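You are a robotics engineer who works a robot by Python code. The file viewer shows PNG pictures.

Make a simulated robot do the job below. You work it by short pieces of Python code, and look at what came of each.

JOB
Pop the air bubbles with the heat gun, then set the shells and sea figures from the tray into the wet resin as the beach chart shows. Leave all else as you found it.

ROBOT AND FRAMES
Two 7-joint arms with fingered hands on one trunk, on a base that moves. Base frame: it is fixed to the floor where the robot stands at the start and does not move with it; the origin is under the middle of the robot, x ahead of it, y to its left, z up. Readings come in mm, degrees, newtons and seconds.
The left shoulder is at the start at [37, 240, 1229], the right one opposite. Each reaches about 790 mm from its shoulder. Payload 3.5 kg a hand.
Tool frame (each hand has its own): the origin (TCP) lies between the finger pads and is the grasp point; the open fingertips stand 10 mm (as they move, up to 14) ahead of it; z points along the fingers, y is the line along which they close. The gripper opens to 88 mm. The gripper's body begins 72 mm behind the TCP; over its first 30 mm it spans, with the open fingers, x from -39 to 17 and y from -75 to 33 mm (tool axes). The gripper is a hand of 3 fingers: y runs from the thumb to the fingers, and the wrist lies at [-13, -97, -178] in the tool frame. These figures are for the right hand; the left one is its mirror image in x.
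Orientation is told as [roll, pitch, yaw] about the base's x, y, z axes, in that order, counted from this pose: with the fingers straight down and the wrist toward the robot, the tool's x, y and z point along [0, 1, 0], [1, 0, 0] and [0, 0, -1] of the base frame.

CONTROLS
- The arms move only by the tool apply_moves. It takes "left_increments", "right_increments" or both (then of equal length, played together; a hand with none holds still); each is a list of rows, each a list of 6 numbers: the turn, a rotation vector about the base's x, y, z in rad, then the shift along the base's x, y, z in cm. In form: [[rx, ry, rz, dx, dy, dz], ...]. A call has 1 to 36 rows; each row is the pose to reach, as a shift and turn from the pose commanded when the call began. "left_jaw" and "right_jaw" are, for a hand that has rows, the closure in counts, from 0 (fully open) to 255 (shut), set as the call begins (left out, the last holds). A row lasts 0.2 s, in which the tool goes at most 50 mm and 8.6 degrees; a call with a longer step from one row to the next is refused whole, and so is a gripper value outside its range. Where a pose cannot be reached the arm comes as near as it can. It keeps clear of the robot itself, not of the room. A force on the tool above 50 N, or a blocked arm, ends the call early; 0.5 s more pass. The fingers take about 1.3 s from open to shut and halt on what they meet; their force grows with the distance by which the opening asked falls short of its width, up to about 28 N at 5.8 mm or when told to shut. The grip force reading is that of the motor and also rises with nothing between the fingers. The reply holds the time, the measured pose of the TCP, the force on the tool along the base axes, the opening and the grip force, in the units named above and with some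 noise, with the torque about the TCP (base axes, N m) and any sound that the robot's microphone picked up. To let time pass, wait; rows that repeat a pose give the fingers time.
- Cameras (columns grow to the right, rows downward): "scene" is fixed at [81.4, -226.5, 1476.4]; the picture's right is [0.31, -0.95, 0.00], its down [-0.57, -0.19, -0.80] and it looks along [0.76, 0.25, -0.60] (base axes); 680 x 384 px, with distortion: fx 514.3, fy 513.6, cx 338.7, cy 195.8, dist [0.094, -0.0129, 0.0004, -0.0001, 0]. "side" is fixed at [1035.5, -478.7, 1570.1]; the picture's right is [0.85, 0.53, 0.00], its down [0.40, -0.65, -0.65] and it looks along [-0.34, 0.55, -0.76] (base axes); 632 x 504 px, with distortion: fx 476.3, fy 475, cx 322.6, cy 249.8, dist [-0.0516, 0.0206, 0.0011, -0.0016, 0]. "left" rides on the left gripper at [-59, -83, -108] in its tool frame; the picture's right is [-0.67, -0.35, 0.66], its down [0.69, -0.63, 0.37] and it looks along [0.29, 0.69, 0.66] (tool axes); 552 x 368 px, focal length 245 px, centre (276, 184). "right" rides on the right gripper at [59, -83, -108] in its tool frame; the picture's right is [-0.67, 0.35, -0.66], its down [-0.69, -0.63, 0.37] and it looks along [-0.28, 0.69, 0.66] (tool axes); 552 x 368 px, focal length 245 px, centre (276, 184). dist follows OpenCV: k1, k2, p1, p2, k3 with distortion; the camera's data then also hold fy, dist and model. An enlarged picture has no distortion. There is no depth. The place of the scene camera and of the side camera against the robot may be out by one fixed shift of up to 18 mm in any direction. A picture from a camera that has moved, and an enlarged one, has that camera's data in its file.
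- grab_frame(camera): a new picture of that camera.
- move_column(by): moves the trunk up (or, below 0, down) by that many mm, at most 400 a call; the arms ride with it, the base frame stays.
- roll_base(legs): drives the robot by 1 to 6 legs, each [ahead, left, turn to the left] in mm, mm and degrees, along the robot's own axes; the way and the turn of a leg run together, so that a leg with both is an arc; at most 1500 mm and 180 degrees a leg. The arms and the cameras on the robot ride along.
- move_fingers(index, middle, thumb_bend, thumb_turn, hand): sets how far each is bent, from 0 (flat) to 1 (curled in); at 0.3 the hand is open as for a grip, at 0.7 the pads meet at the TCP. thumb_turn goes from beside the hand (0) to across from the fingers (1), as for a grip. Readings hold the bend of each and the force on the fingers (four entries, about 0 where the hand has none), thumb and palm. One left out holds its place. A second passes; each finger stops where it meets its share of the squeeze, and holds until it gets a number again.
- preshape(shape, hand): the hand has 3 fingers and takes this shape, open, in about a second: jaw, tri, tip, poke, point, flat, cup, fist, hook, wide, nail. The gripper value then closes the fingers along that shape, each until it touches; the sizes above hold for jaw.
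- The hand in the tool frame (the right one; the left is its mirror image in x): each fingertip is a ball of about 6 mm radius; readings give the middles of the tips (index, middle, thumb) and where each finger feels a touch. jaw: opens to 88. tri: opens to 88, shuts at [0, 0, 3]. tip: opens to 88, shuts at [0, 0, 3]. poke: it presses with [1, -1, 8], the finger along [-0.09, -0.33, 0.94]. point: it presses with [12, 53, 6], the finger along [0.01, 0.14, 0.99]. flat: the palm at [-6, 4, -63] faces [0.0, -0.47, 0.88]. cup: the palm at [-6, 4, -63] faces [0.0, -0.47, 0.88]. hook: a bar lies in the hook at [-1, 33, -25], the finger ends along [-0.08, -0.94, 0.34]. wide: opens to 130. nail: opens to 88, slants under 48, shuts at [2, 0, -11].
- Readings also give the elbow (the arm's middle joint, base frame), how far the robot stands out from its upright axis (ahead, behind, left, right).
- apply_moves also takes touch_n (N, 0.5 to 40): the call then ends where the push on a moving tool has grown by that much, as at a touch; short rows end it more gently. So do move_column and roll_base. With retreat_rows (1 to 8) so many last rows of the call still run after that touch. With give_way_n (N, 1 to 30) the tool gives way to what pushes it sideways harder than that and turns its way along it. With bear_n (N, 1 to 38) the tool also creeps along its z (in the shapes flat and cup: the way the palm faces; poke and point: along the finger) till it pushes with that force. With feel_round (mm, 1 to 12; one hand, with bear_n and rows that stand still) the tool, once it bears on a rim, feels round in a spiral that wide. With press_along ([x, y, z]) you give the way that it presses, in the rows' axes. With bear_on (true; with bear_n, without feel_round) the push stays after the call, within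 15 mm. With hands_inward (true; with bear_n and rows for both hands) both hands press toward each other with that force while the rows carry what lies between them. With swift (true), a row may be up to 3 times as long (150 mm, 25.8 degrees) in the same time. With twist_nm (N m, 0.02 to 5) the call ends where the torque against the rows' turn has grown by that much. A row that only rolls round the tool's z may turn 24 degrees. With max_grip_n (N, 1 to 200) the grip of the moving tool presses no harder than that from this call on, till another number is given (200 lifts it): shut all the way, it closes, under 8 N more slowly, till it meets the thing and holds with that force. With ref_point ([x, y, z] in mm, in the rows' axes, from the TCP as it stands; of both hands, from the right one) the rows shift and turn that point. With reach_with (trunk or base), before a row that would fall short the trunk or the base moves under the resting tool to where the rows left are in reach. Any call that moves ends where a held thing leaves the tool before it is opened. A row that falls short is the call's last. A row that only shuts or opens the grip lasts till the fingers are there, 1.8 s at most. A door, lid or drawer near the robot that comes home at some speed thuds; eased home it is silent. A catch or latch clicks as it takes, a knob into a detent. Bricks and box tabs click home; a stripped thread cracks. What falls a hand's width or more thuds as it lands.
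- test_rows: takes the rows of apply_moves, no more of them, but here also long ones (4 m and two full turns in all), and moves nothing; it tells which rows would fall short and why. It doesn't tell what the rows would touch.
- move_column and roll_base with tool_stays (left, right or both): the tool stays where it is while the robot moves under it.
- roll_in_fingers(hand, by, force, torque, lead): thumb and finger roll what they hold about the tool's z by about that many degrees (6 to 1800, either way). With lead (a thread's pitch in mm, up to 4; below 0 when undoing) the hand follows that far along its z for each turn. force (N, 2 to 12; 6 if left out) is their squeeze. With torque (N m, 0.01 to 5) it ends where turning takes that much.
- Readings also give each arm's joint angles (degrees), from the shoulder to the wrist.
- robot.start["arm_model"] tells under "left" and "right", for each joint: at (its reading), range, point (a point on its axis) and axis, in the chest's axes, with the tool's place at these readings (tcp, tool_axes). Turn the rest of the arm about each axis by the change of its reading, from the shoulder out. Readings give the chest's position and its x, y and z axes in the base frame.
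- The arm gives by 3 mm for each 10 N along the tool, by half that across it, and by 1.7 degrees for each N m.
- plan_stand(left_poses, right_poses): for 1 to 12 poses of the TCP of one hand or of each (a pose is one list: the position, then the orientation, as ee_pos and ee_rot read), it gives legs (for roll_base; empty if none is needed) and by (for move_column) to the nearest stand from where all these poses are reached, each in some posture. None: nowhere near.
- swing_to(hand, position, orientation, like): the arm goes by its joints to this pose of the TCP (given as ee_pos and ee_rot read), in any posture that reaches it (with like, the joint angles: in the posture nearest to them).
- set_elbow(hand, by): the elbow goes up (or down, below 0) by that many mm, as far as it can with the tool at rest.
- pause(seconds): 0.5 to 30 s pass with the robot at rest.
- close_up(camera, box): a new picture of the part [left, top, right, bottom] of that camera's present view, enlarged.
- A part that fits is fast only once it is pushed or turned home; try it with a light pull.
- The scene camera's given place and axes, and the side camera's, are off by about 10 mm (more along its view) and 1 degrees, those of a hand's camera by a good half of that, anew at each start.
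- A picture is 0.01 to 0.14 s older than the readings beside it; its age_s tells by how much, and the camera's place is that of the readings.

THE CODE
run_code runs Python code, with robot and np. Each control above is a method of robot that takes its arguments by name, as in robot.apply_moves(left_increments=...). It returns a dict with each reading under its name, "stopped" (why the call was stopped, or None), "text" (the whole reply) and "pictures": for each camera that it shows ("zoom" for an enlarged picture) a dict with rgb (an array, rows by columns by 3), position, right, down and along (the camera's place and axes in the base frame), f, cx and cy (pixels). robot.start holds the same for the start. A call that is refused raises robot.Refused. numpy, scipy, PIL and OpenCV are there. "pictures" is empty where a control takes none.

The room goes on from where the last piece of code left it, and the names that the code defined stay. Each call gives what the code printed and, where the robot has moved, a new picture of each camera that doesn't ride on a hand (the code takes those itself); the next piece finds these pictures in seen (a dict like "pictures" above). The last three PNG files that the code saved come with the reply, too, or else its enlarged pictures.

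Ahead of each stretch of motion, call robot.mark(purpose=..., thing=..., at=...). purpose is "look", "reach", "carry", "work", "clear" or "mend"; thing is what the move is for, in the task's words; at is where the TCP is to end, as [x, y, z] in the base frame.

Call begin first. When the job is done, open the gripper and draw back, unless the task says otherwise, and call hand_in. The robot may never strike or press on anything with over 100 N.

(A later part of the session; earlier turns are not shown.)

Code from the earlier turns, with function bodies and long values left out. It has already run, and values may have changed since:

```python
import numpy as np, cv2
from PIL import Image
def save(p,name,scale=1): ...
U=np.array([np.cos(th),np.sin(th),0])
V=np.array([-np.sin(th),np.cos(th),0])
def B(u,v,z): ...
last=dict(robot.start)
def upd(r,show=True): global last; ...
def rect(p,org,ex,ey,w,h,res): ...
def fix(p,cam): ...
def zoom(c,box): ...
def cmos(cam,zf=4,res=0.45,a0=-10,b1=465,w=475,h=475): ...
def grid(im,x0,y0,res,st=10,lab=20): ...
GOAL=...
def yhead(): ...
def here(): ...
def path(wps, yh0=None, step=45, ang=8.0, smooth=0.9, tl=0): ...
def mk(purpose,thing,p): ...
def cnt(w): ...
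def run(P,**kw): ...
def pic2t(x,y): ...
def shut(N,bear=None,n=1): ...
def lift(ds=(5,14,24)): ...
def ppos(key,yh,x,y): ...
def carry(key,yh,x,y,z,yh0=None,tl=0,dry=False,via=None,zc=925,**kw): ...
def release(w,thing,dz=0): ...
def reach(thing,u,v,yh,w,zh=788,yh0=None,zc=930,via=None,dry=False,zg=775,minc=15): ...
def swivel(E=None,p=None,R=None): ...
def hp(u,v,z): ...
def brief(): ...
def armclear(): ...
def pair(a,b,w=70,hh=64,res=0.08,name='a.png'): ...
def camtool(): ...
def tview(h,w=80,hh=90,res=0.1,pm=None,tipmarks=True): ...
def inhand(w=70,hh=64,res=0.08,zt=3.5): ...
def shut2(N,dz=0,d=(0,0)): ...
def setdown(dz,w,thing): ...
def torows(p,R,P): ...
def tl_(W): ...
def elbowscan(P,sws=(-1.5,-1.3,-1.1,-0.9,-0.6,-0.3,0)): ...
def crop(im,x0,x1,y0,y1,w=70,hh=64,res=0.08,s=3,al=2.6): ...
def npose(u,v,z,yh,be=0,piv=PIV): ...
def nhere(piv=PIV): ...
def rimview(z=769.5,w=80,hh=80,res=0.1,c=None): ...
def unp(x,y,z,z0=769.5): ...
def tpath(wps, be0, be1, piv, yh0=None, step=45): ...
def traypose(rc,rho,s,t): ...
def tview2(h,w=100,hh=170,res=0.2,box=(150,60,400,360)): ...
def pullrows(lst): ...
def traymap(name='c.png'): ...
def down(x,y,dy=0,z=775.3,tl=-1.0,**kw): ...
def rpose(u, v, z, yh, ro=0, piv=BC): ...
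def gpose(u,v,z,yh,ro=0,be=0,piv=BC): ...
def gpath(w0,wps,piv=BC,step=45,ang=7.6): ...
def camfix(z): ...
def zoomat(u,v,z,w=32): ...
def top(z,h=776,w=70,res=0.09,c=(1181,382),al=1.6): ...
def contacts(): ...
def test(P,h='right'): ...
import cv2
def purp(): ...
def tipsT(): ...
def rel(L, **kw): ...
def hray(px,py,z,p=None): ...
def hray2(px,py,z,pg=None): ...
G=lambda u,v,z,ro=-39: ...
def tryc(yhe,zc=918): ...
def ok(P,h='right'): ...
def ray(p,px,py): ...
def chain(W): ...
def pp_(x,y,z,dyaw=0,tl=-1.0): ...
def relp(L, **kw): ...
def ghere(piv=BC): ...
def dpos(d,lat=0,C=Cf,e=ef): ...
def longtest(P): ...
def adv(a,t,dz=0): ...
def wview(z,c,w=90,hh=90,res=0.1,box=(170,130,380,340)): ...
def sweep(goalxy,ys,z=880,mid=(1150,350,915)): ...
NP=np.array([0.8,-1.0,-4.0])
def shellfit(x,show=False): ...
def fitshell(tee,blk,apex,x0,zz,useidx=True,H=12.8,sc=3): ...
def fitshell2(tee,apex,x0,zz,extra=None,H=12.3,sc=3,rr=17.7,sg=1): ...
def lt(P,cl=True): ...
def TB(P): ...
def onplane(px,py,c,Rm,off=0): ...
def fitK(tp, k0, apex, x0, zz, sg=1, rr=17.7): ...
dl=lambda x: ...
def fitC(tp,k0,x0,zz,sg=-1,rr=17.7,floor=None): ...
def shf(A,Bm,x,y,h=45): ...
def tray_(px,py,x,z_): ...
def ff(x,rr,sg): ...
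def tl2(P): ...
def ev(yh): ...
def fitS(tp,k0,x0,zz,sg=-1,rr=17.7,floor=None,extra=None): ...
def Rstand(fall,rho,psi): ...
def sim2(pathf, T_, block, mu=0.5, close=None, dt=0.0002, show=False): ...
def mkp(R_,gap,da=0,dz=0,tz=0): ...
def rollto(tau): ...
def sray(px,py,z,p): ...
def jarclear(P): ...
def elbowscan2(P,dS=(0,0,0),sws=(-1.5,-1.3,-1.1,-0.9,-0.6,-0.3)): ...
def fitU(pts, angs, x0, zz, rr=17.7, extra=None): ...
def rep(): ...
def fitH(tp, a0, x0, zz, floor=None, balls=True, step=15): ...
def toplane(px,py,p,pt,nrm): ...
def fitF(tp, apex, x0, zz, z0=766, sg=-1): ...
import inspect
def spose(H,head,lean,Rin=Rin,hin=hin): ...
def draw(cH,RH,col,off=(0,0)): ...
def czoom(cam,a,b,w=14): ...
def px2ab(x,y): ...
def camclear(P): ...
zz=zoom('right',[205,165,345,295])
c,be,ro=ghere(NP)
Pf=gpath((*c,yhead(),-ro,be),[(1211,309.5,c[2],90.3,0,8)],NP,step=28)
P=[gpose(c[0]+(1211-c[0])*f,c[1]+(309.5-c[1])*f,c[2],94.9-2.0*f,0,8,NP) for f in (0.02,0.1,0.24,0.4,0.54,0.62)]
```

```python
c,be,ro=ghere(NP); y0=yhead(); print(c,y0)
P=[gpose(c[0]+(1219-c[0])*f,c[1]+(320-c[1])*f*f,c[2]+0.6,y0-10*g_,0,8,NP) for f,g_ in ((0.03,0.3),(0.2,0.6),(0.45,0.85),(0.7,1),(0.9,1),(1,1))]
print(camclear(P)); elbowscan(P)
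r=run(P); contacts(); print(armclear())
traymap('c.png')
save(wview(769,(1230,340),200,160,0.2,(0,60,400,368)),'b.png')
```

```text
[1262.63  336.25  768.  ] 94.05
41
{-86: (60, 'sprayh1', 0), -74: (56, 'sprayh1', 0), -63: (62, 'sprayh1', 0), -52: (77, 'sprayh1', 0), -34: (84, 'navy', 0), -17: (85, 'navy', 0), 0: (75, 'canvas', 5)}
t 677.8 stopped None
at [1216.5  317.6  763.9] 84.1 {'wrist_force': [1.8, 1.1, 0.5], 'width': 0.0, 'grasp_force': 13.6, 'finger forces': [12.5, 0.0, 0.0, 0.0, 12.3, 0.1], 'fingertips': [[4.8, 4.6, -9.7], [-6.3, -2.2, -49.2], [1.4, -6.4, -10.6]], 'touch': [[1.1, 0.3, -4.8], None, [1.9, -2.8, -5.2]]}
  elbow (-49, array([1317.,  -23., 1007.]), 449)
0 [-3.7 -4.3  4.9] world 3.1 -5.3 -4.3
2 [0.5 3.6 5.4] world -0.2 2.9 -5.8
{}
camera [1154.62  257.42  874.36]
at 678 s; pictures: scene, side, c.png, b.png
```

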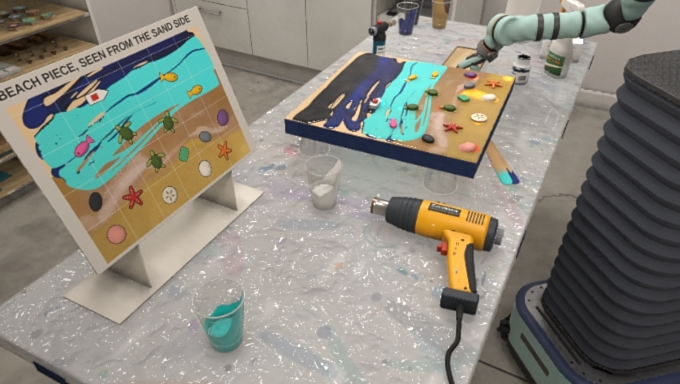

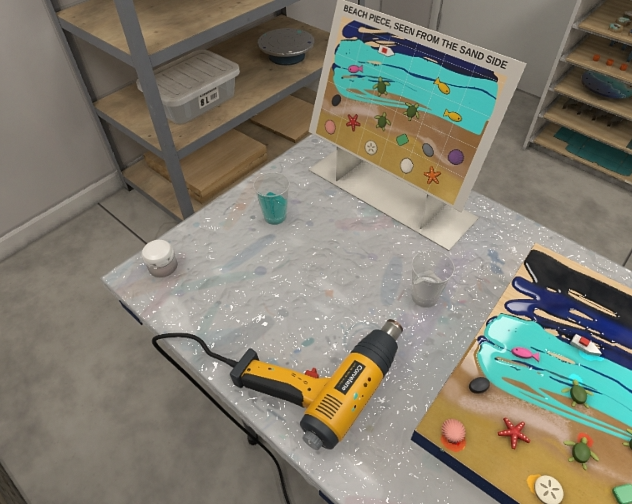

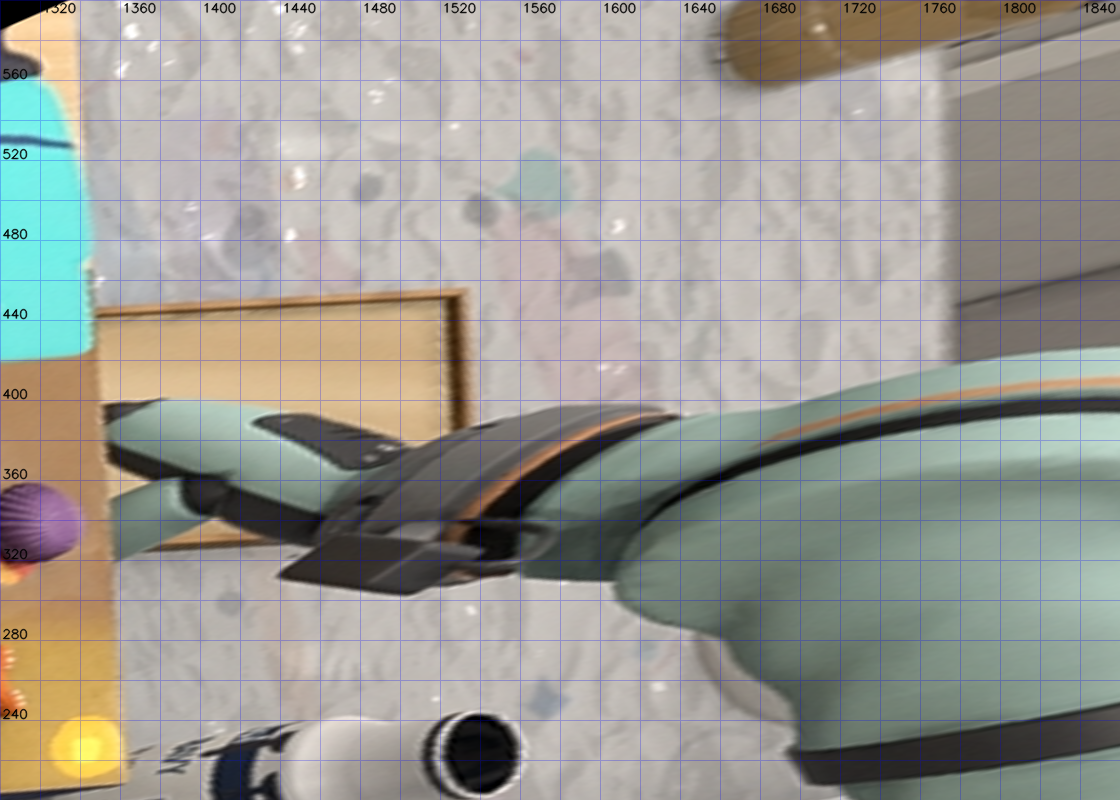

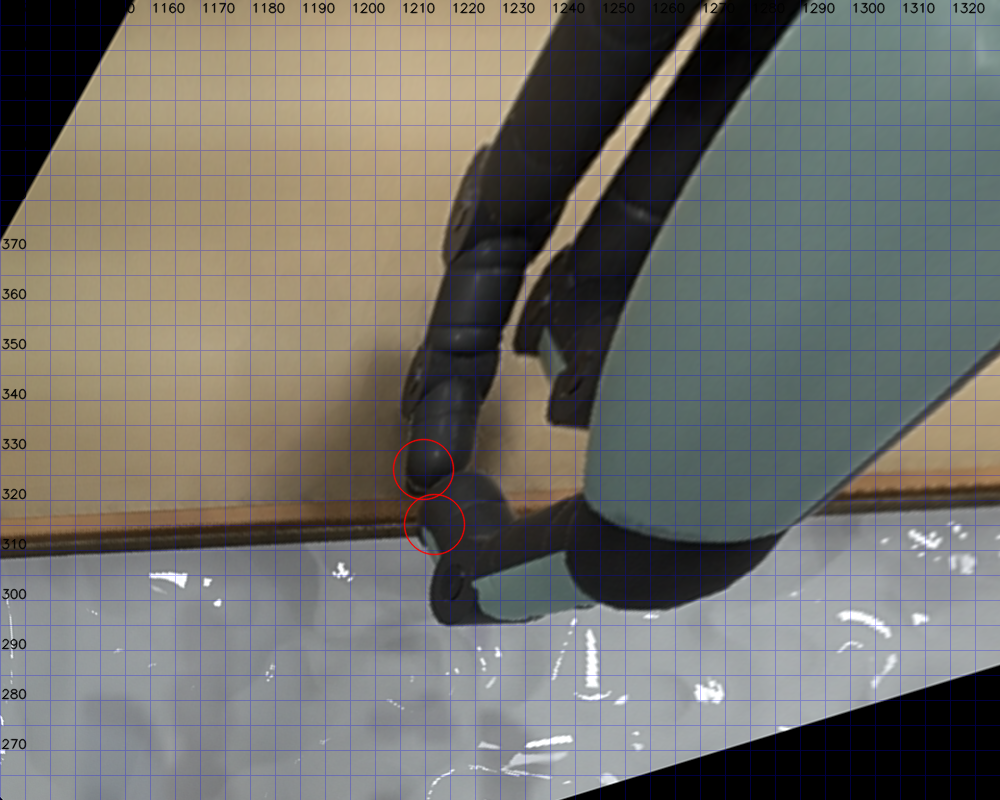

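```python
c,be,ro=ghere(NP); y0=yhead(); print(c,y0)
P=[gpose(c[0]-1.5*f,c[1]-9*f,c[2]+0.2,y0-3*min(1,1.6*f),0,8,NP) for f in (0.25,0.7,1)]
print(camclear(P))
r=run(P)
c,be,ro=ghere(NP); y0=yhead()
P=[gpose(c[0],c[1],c[2]+0.3,y0,0,8,NP),gpose(c[0],c[1],c[2]+3,y0,0,8,NP)]+gpath((c[0],c[1],c[2]+3,y0,0,8),[(c[0]+8,c[1],800,y0,0,8),(1240,325,900,88,0,8)],NP)
print(camclear(P)); elbowscan(P)
mk('clear','tray',P[-1][0])
r=run(P,right_jaw=cnt(40),max_grip_n=20)
traymap('c.png')
```

```text
[1217.93  319.39  767.7 ] 84.14999999999999
35
t 678.7 stopped None
at [1214.5  308.8  764.7] 81.3 {'wrist_force': [0.9, 1.3, 0.4], 'width': 0.0, 'grasp_force': 14.1, 'finger forces': [13.5, 0.0, 0.0, 0.0, 12.7, 0.0], 'fingertips': [[4.8, 4.6, -9.7], [-6.3, -2.2, -49.2], [0.9, -7.1, -10.2]], 'touch': [[1.4, 1.0, -4.0], None, [4.3, -2.7, -5.1]]}
  elbow (-47, array([1309.,  -28., 1002.]), 442)
35
{-86: (68, 'sprayh1', 0), -74: (64, 'sprayh1', 0), -63: (73, 'sprayh1', 4), -52: (75, 'sprayh1', 6), -34: (86, 'canvas', 0), -17: (85, 'canvas', 0), 0: (73, 'canvas', 0)}
t 680.7 stopped None
at [1239.4  322.6  897.3] 88.1 {'wrist_force': [0.5, 0.2, -0.1], 'width': 40.5, 'grasp_force': 0.1, 'finger forces': [0.0, 0.0, 0.0, 0.1, 0.1, 0.0], 'fingertips': [[1.1, 25.8, -10.0], [-7.5, -2.5, -40.2], [0.6, -26.7, -11.9]], 'touch': [[1.4, 1.0, -4.0], None, [4.3, -2.7, -5.1]]}
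  elbow (-53, array([1360.,   -8., 1046.]), 381)
at 681 s; pictures: scene, side, c.png
```

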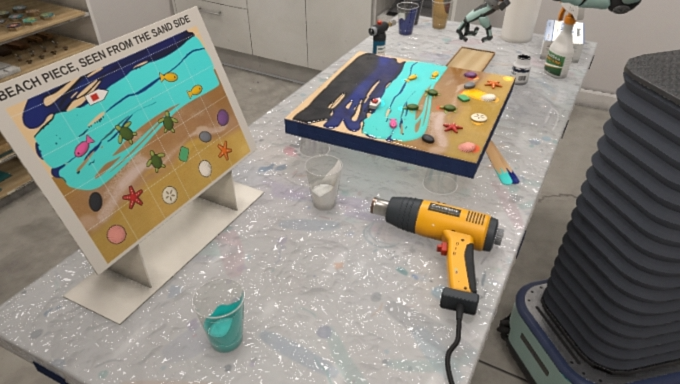

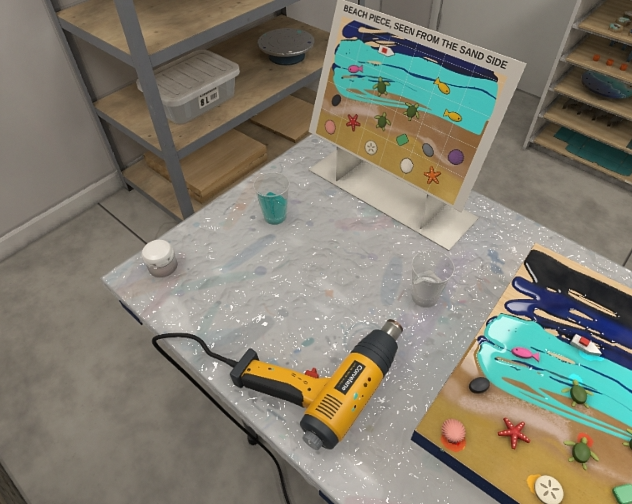

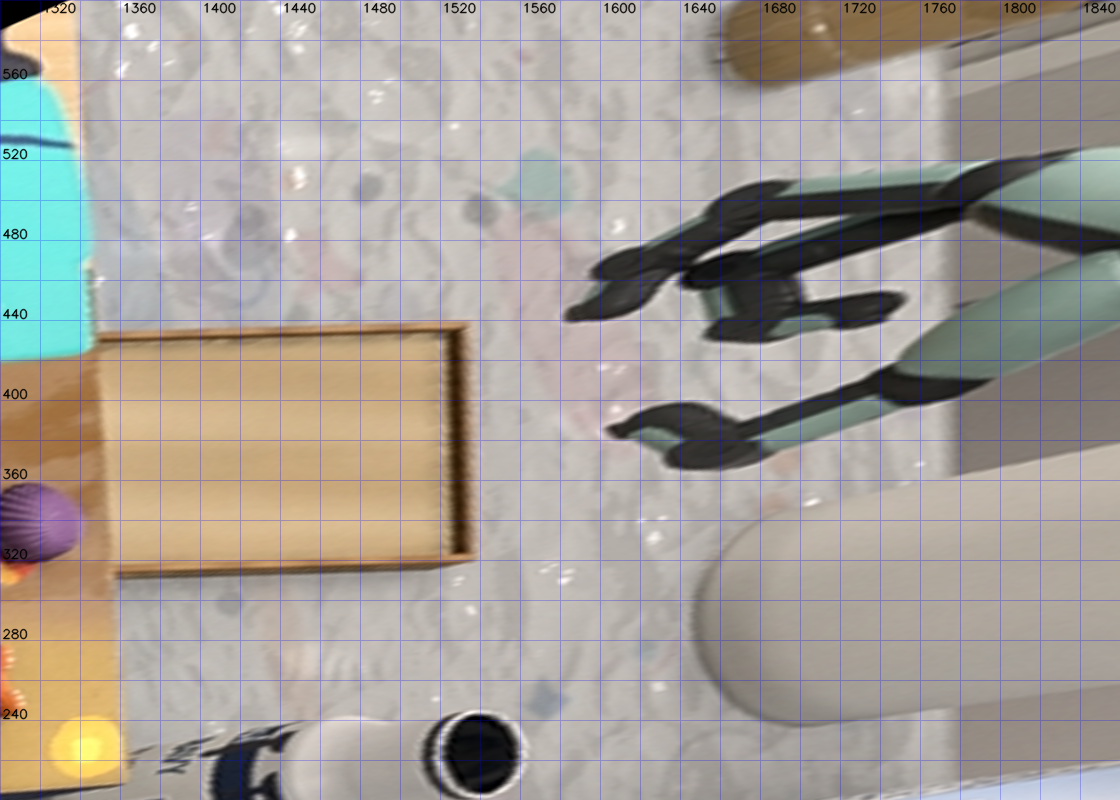

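```python
s0=robot.start['pictures']; print(s0.keys())
n_side=robot.grab_frame(camera='side')['pictures']['side']; n_sc=robot.grab_frame(camera='scene')['pictures']['scene']
def blend(a,b):
    ga=cv2.cvtColor(a,cv2.COLOR_RGB2GRAY); gb=cv2.cvtColor(b,cv2.COLOR_RGB2GRAY); return np.dstack([ga,gb,gb])
Image.fromarray(blend(s0['side']['rgb'],n_side['rgb'])).resize((1264,1008),Image.LANCZOS).save('a.png')
Image.fromarray(np.vstack([s0['scene']['rgb'],n_sc['rgb']])).resize((1360,1536),Image.LANCZOS).save('b.png')
Image.fromarray(blend(s0['scene']['rgb'],n_sc['rgb'])).resize((1700,960),Image.LANCZOS).save('c.png')
```

```text
dict_keys(['scene', 'right', 'left', 'side'])
at 681 s; pictures: a.png, b.png, c.png
```

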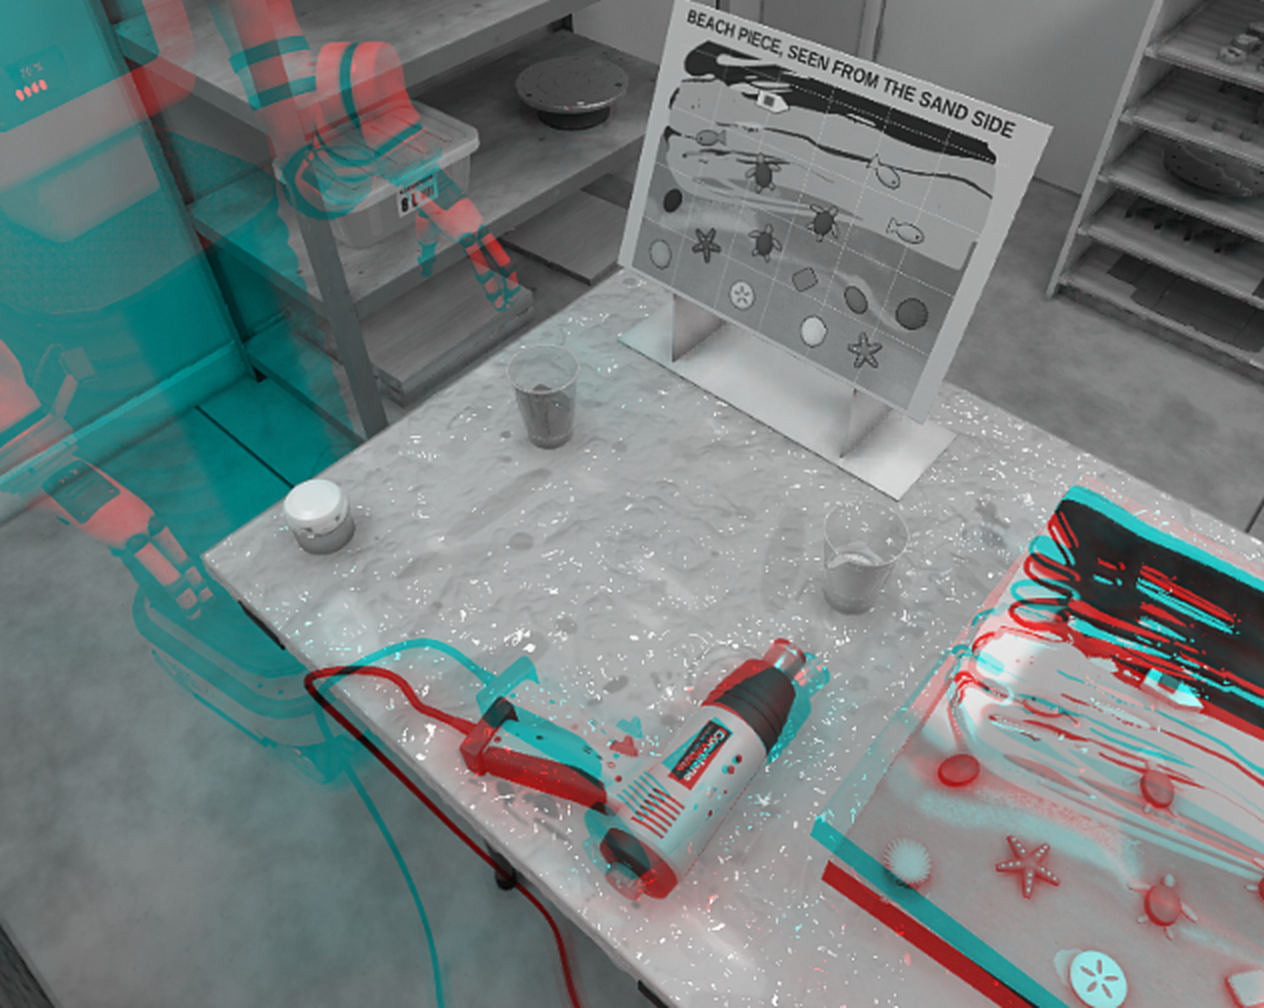

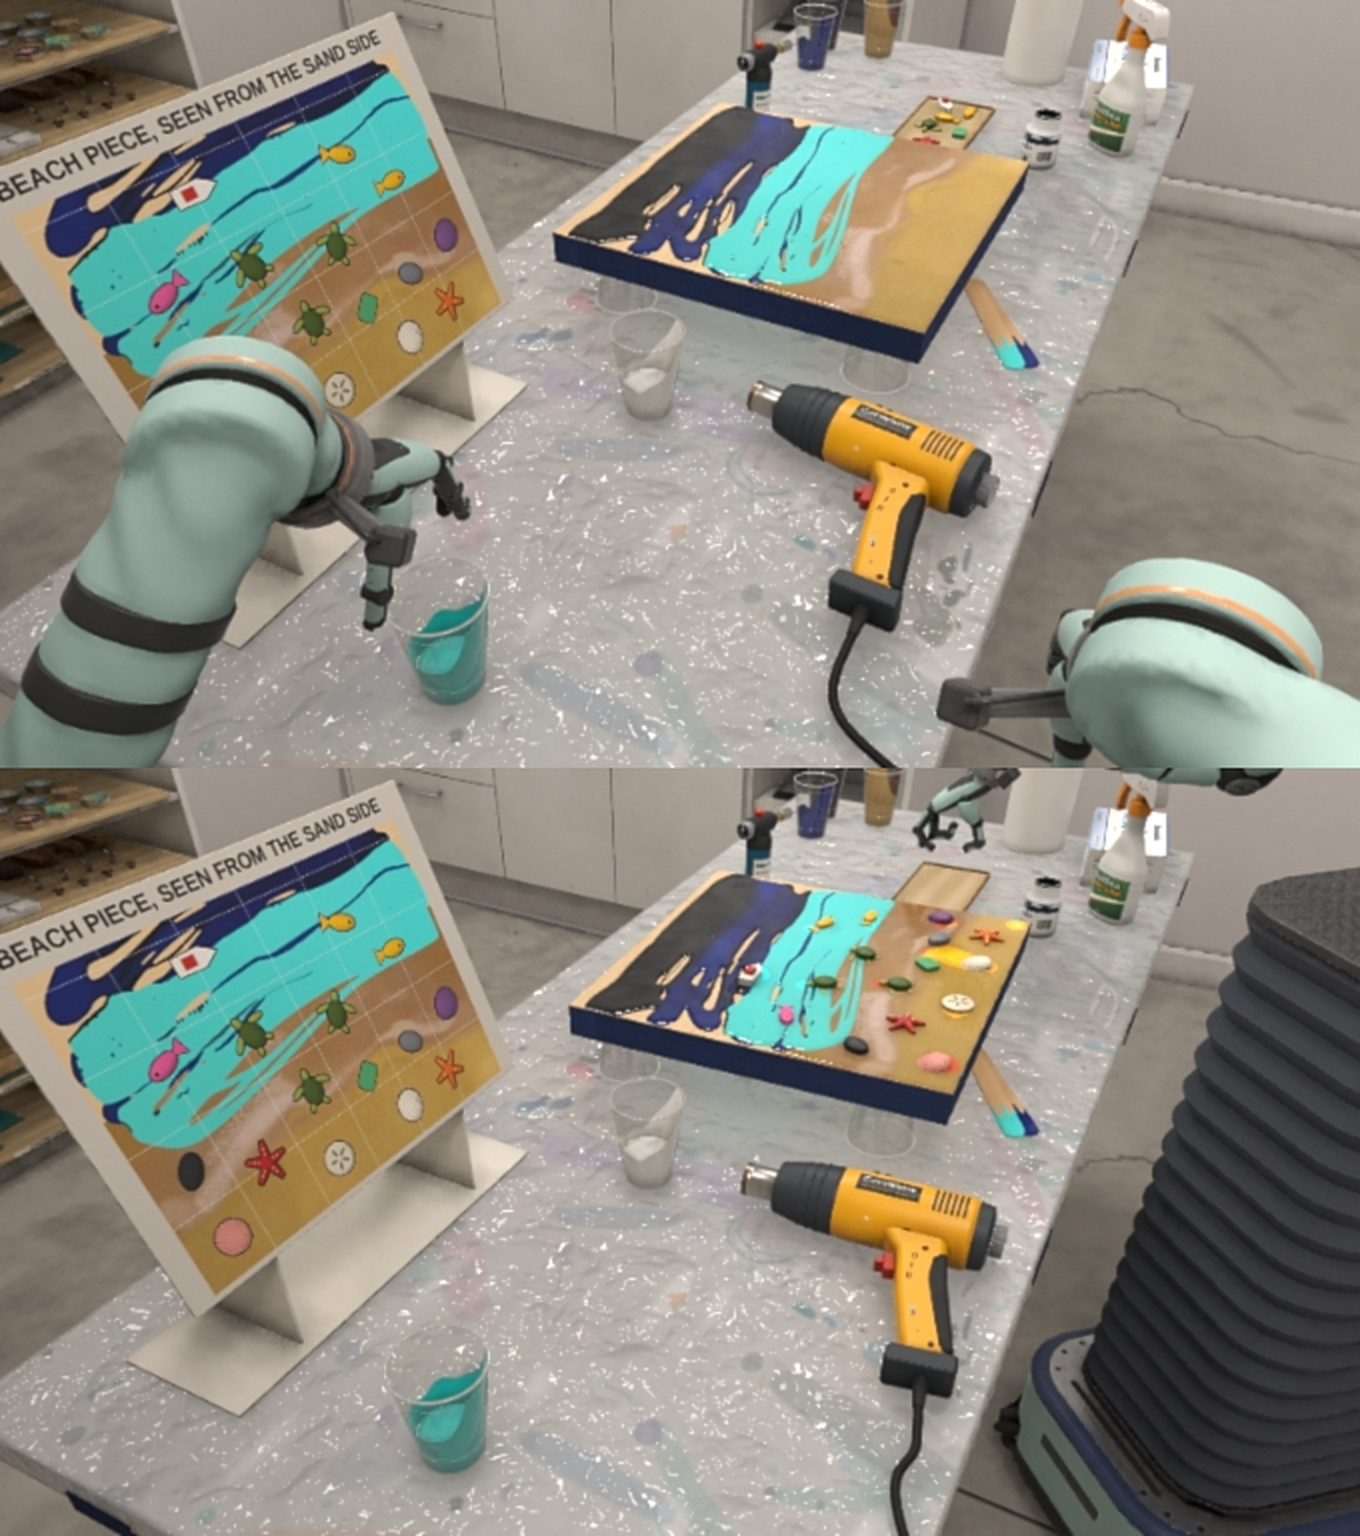

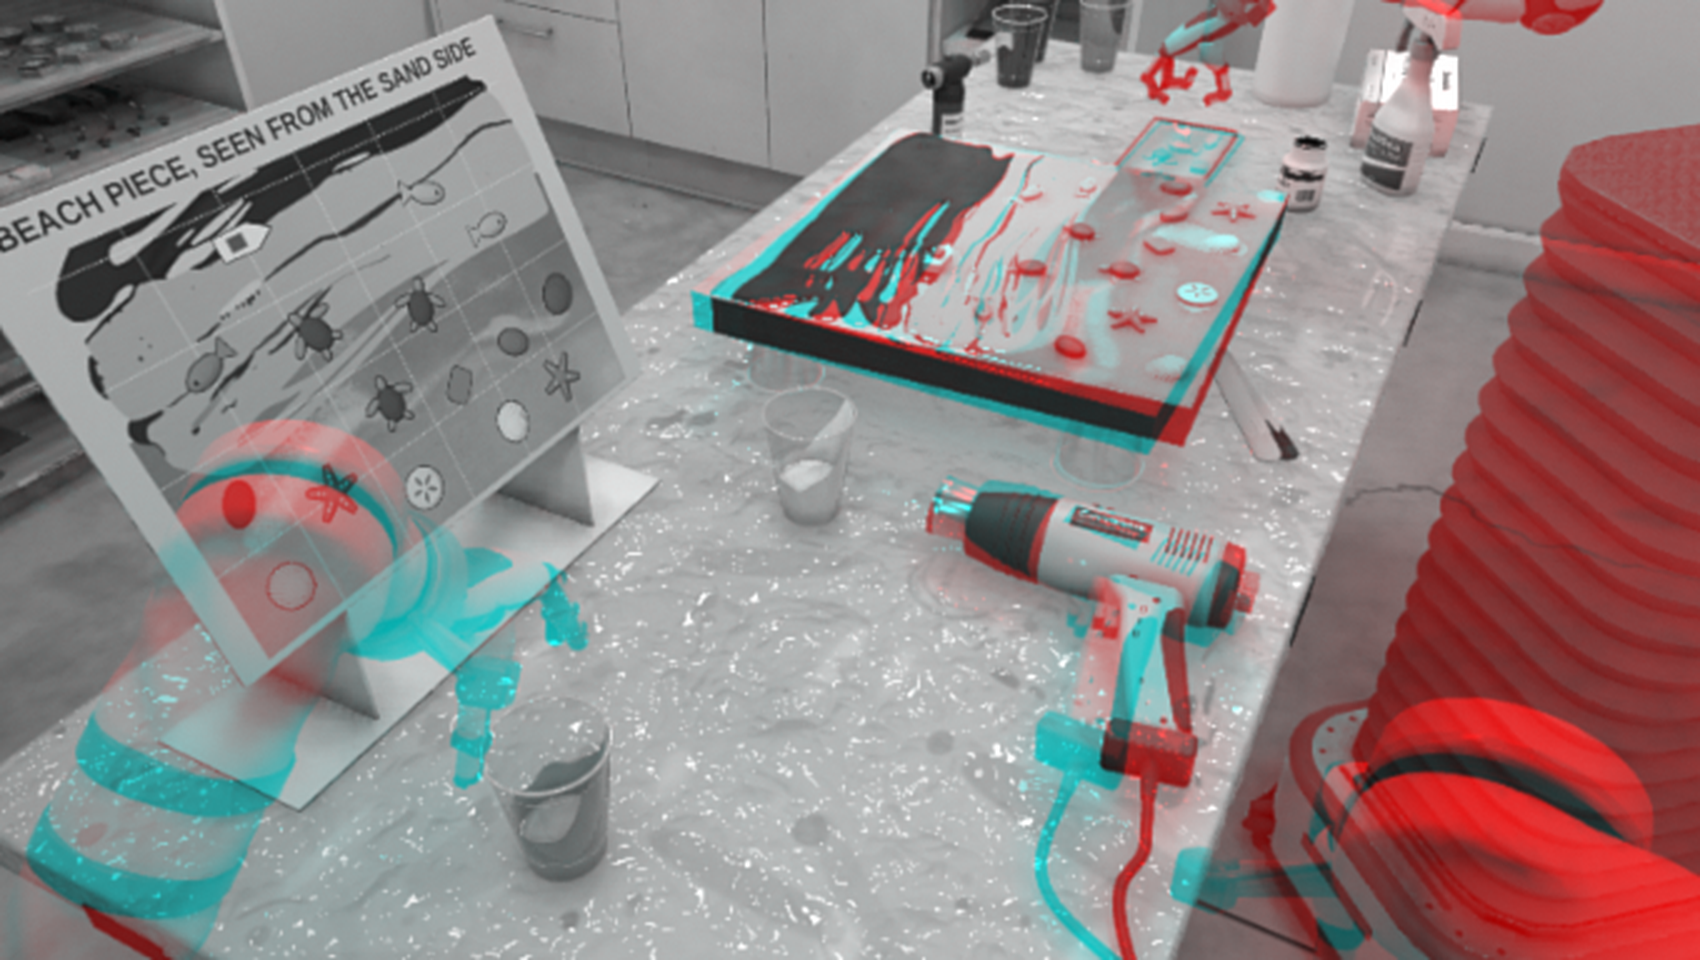

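```python
def trect(p,cam,u0,v1,w,h,res,z):
    return rect(fix(dict(p),cam),B(u0,v1,z),U,-V,w,h,res)
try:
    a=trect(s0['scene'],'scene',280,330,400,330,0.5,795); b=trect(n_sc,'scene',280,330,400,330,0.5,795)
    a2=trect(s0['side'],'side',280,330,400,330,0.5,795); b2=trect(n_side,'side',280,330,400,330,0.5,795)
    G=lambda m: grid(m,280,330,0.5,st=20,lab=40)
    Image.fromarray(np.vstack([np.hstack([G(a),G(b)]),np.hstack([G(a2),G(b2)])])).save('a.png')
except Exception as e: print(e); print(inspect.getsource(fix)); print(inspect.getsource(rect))
```

```text
at 681 s; pictures: a.png
```

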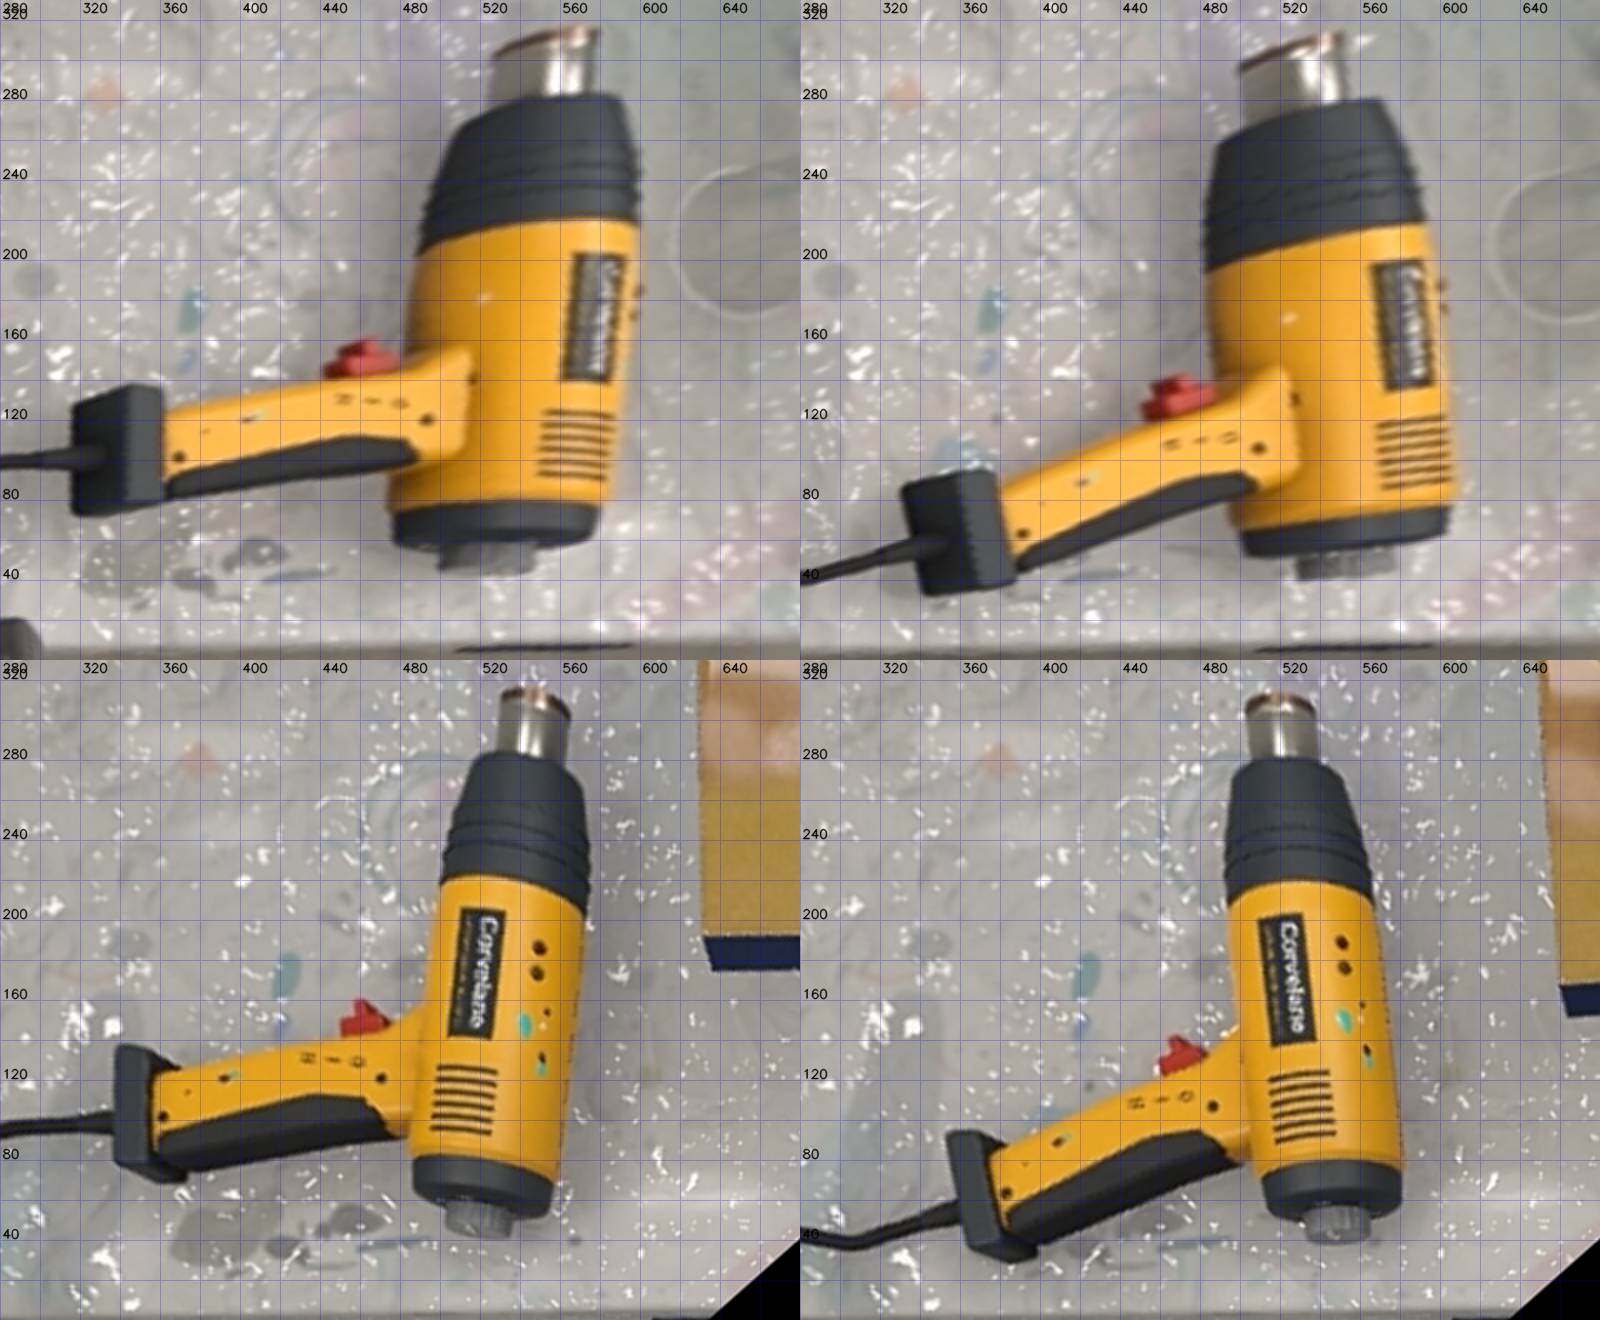

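```python
c,be,ro=ghere(NP); y0=yhead()
P=gpath((*c,y0,-ro,be),[(1250,300,1010,88,0,0)],NP); elbowscan(P)
mk('clear','tray',P[-1][0])
r=run(P,right_jaw=0,max_grip_n=200); print(last['left_width'],last['right_width'],armclear())
m=cmos('scene').copy()
for k,(a,b,h) in GOAL.items():
    x,y=(a+2.7+10)/0.45,(465-b-0.7)/0.45
    cv2.drawMarker(m,(int(x),int(y)),(255,255,255),cv2.MARKER_CROSS,14,2); cv2.line(m,(int(x),int(y)),(int(x+55*np.cos(np.radians(h))),int(y-55*np.sin(np.radians(h)))),(255,255,255),1,cv2.LINE_AA)
Image.fromarray(m).save('a.png')
save(robot.grab_frame(camera='right')['pictures']['right'],'b.png',2)
```

```text
{-86: (125, 'sprayh1', 0), -74: (98, 'sprayh1', 0), -63: (79, 'sprayh1', 0), -52: (77, 'sprayh1', 0), -34: (93, 'sprayh1', 3), -17: (135, 'sprayh1', 3), 0: (138, 'canvas', 3)}
t 681.9 stopped None
at [1248.4  300.  1003.6] 88.2 {'wrist_force': [-1.1, 0.8, 0.0], 'width': 81.9, 'grasp_force': 0.1, 'finger forces': [0.0, 0.1, 0.1, 0.0, 0.1, 0.1], 'fingertips': [[-0.9, 50.4, 2.3], [-7.5, -2.5, -40.2], [-0.5, -50.3, 0.4]], 'touch': [[1.4, 1.0, -4.0], None, [4.3, -2.7, -5.1]]}
  elbow (-55, array([1394.,  -24., 1074.]), 308)
82.2 81.9 {}
at 689 s; pictures: scene, side, a.png, b.png
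```

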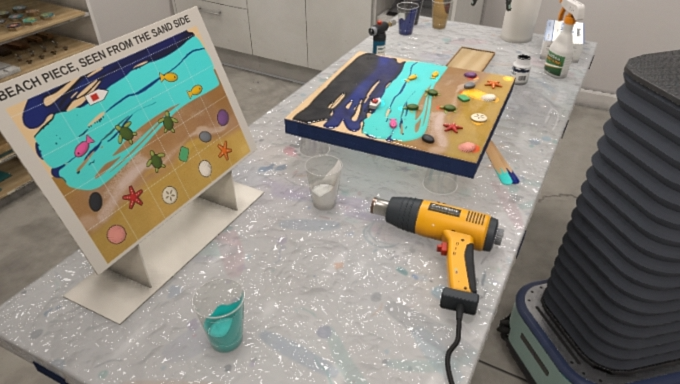

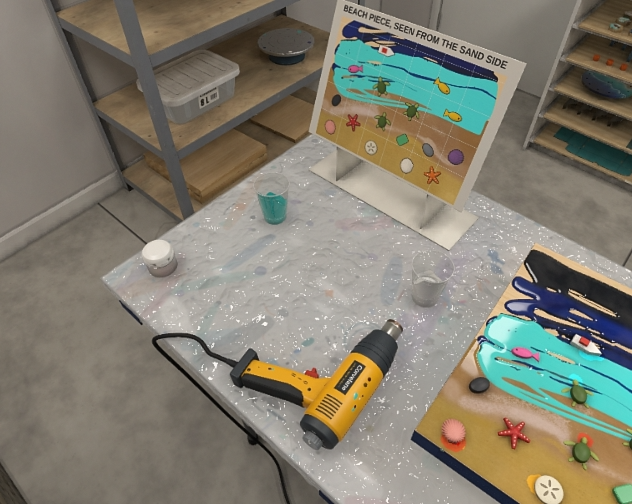

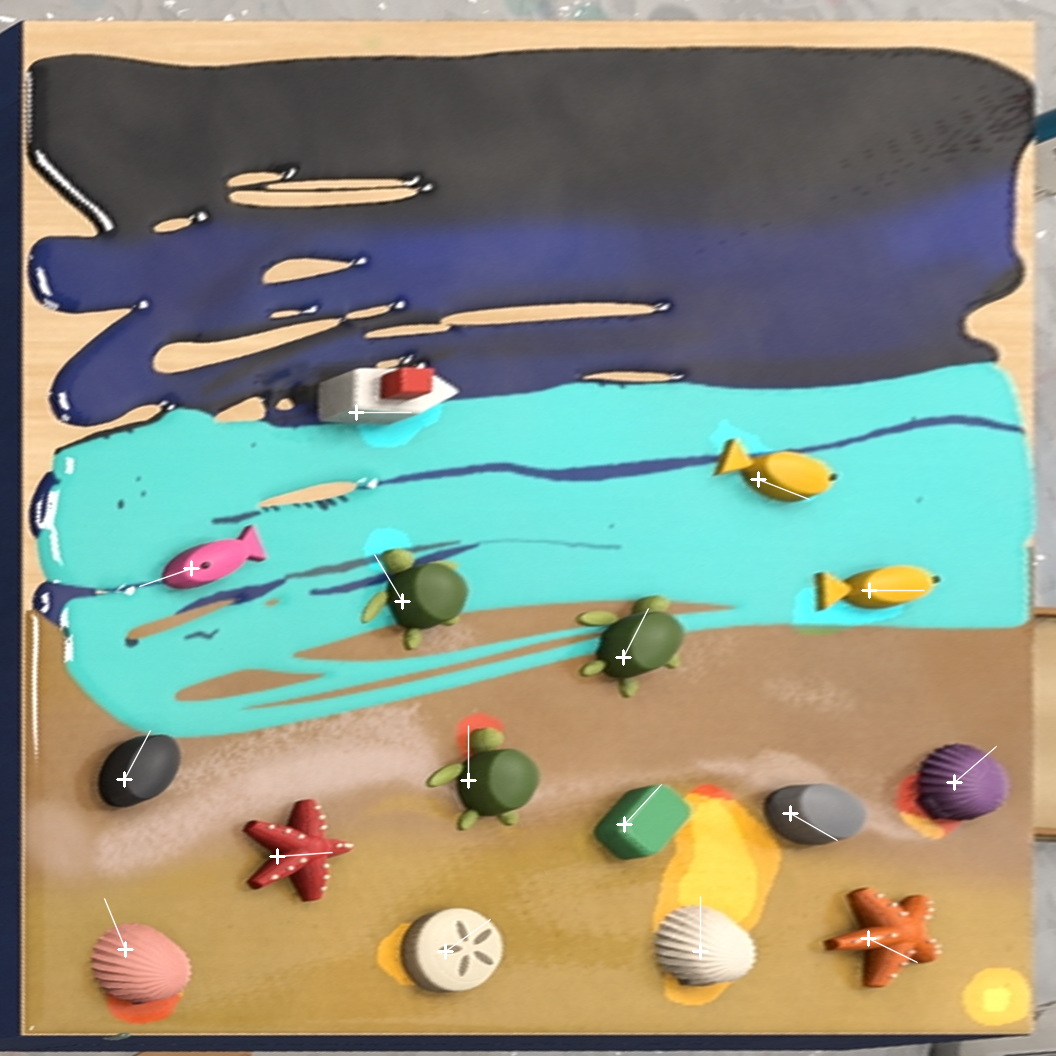

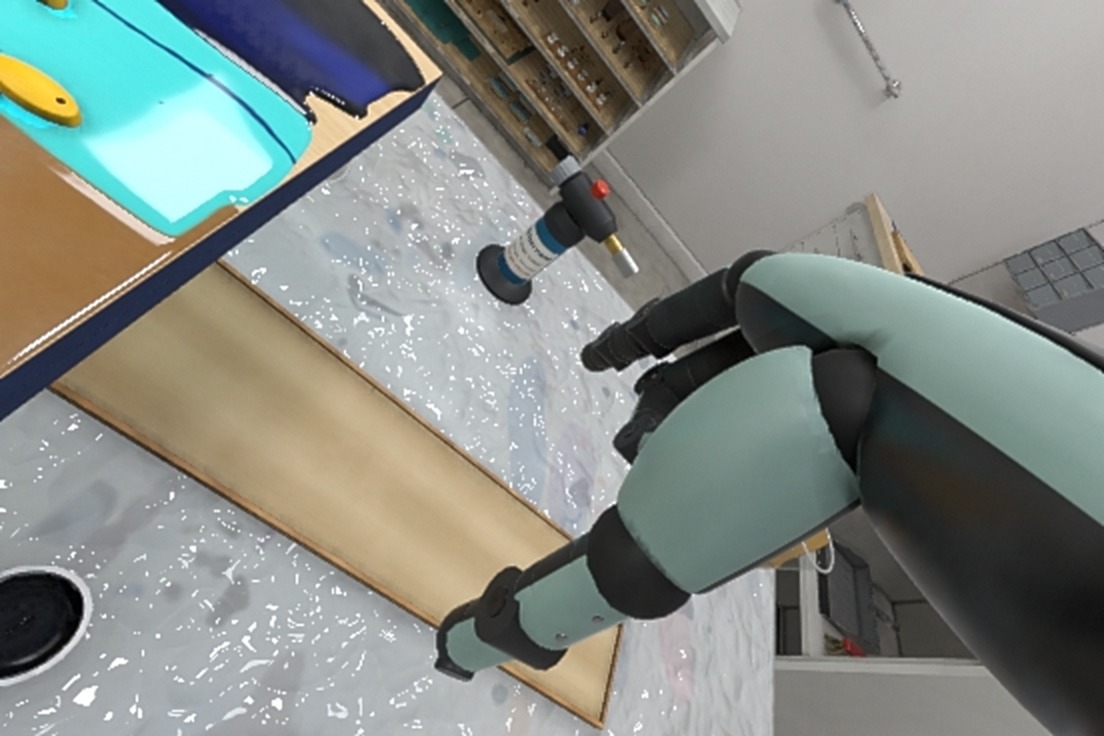

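Request:
hand_in()

```text
Handed in.
```

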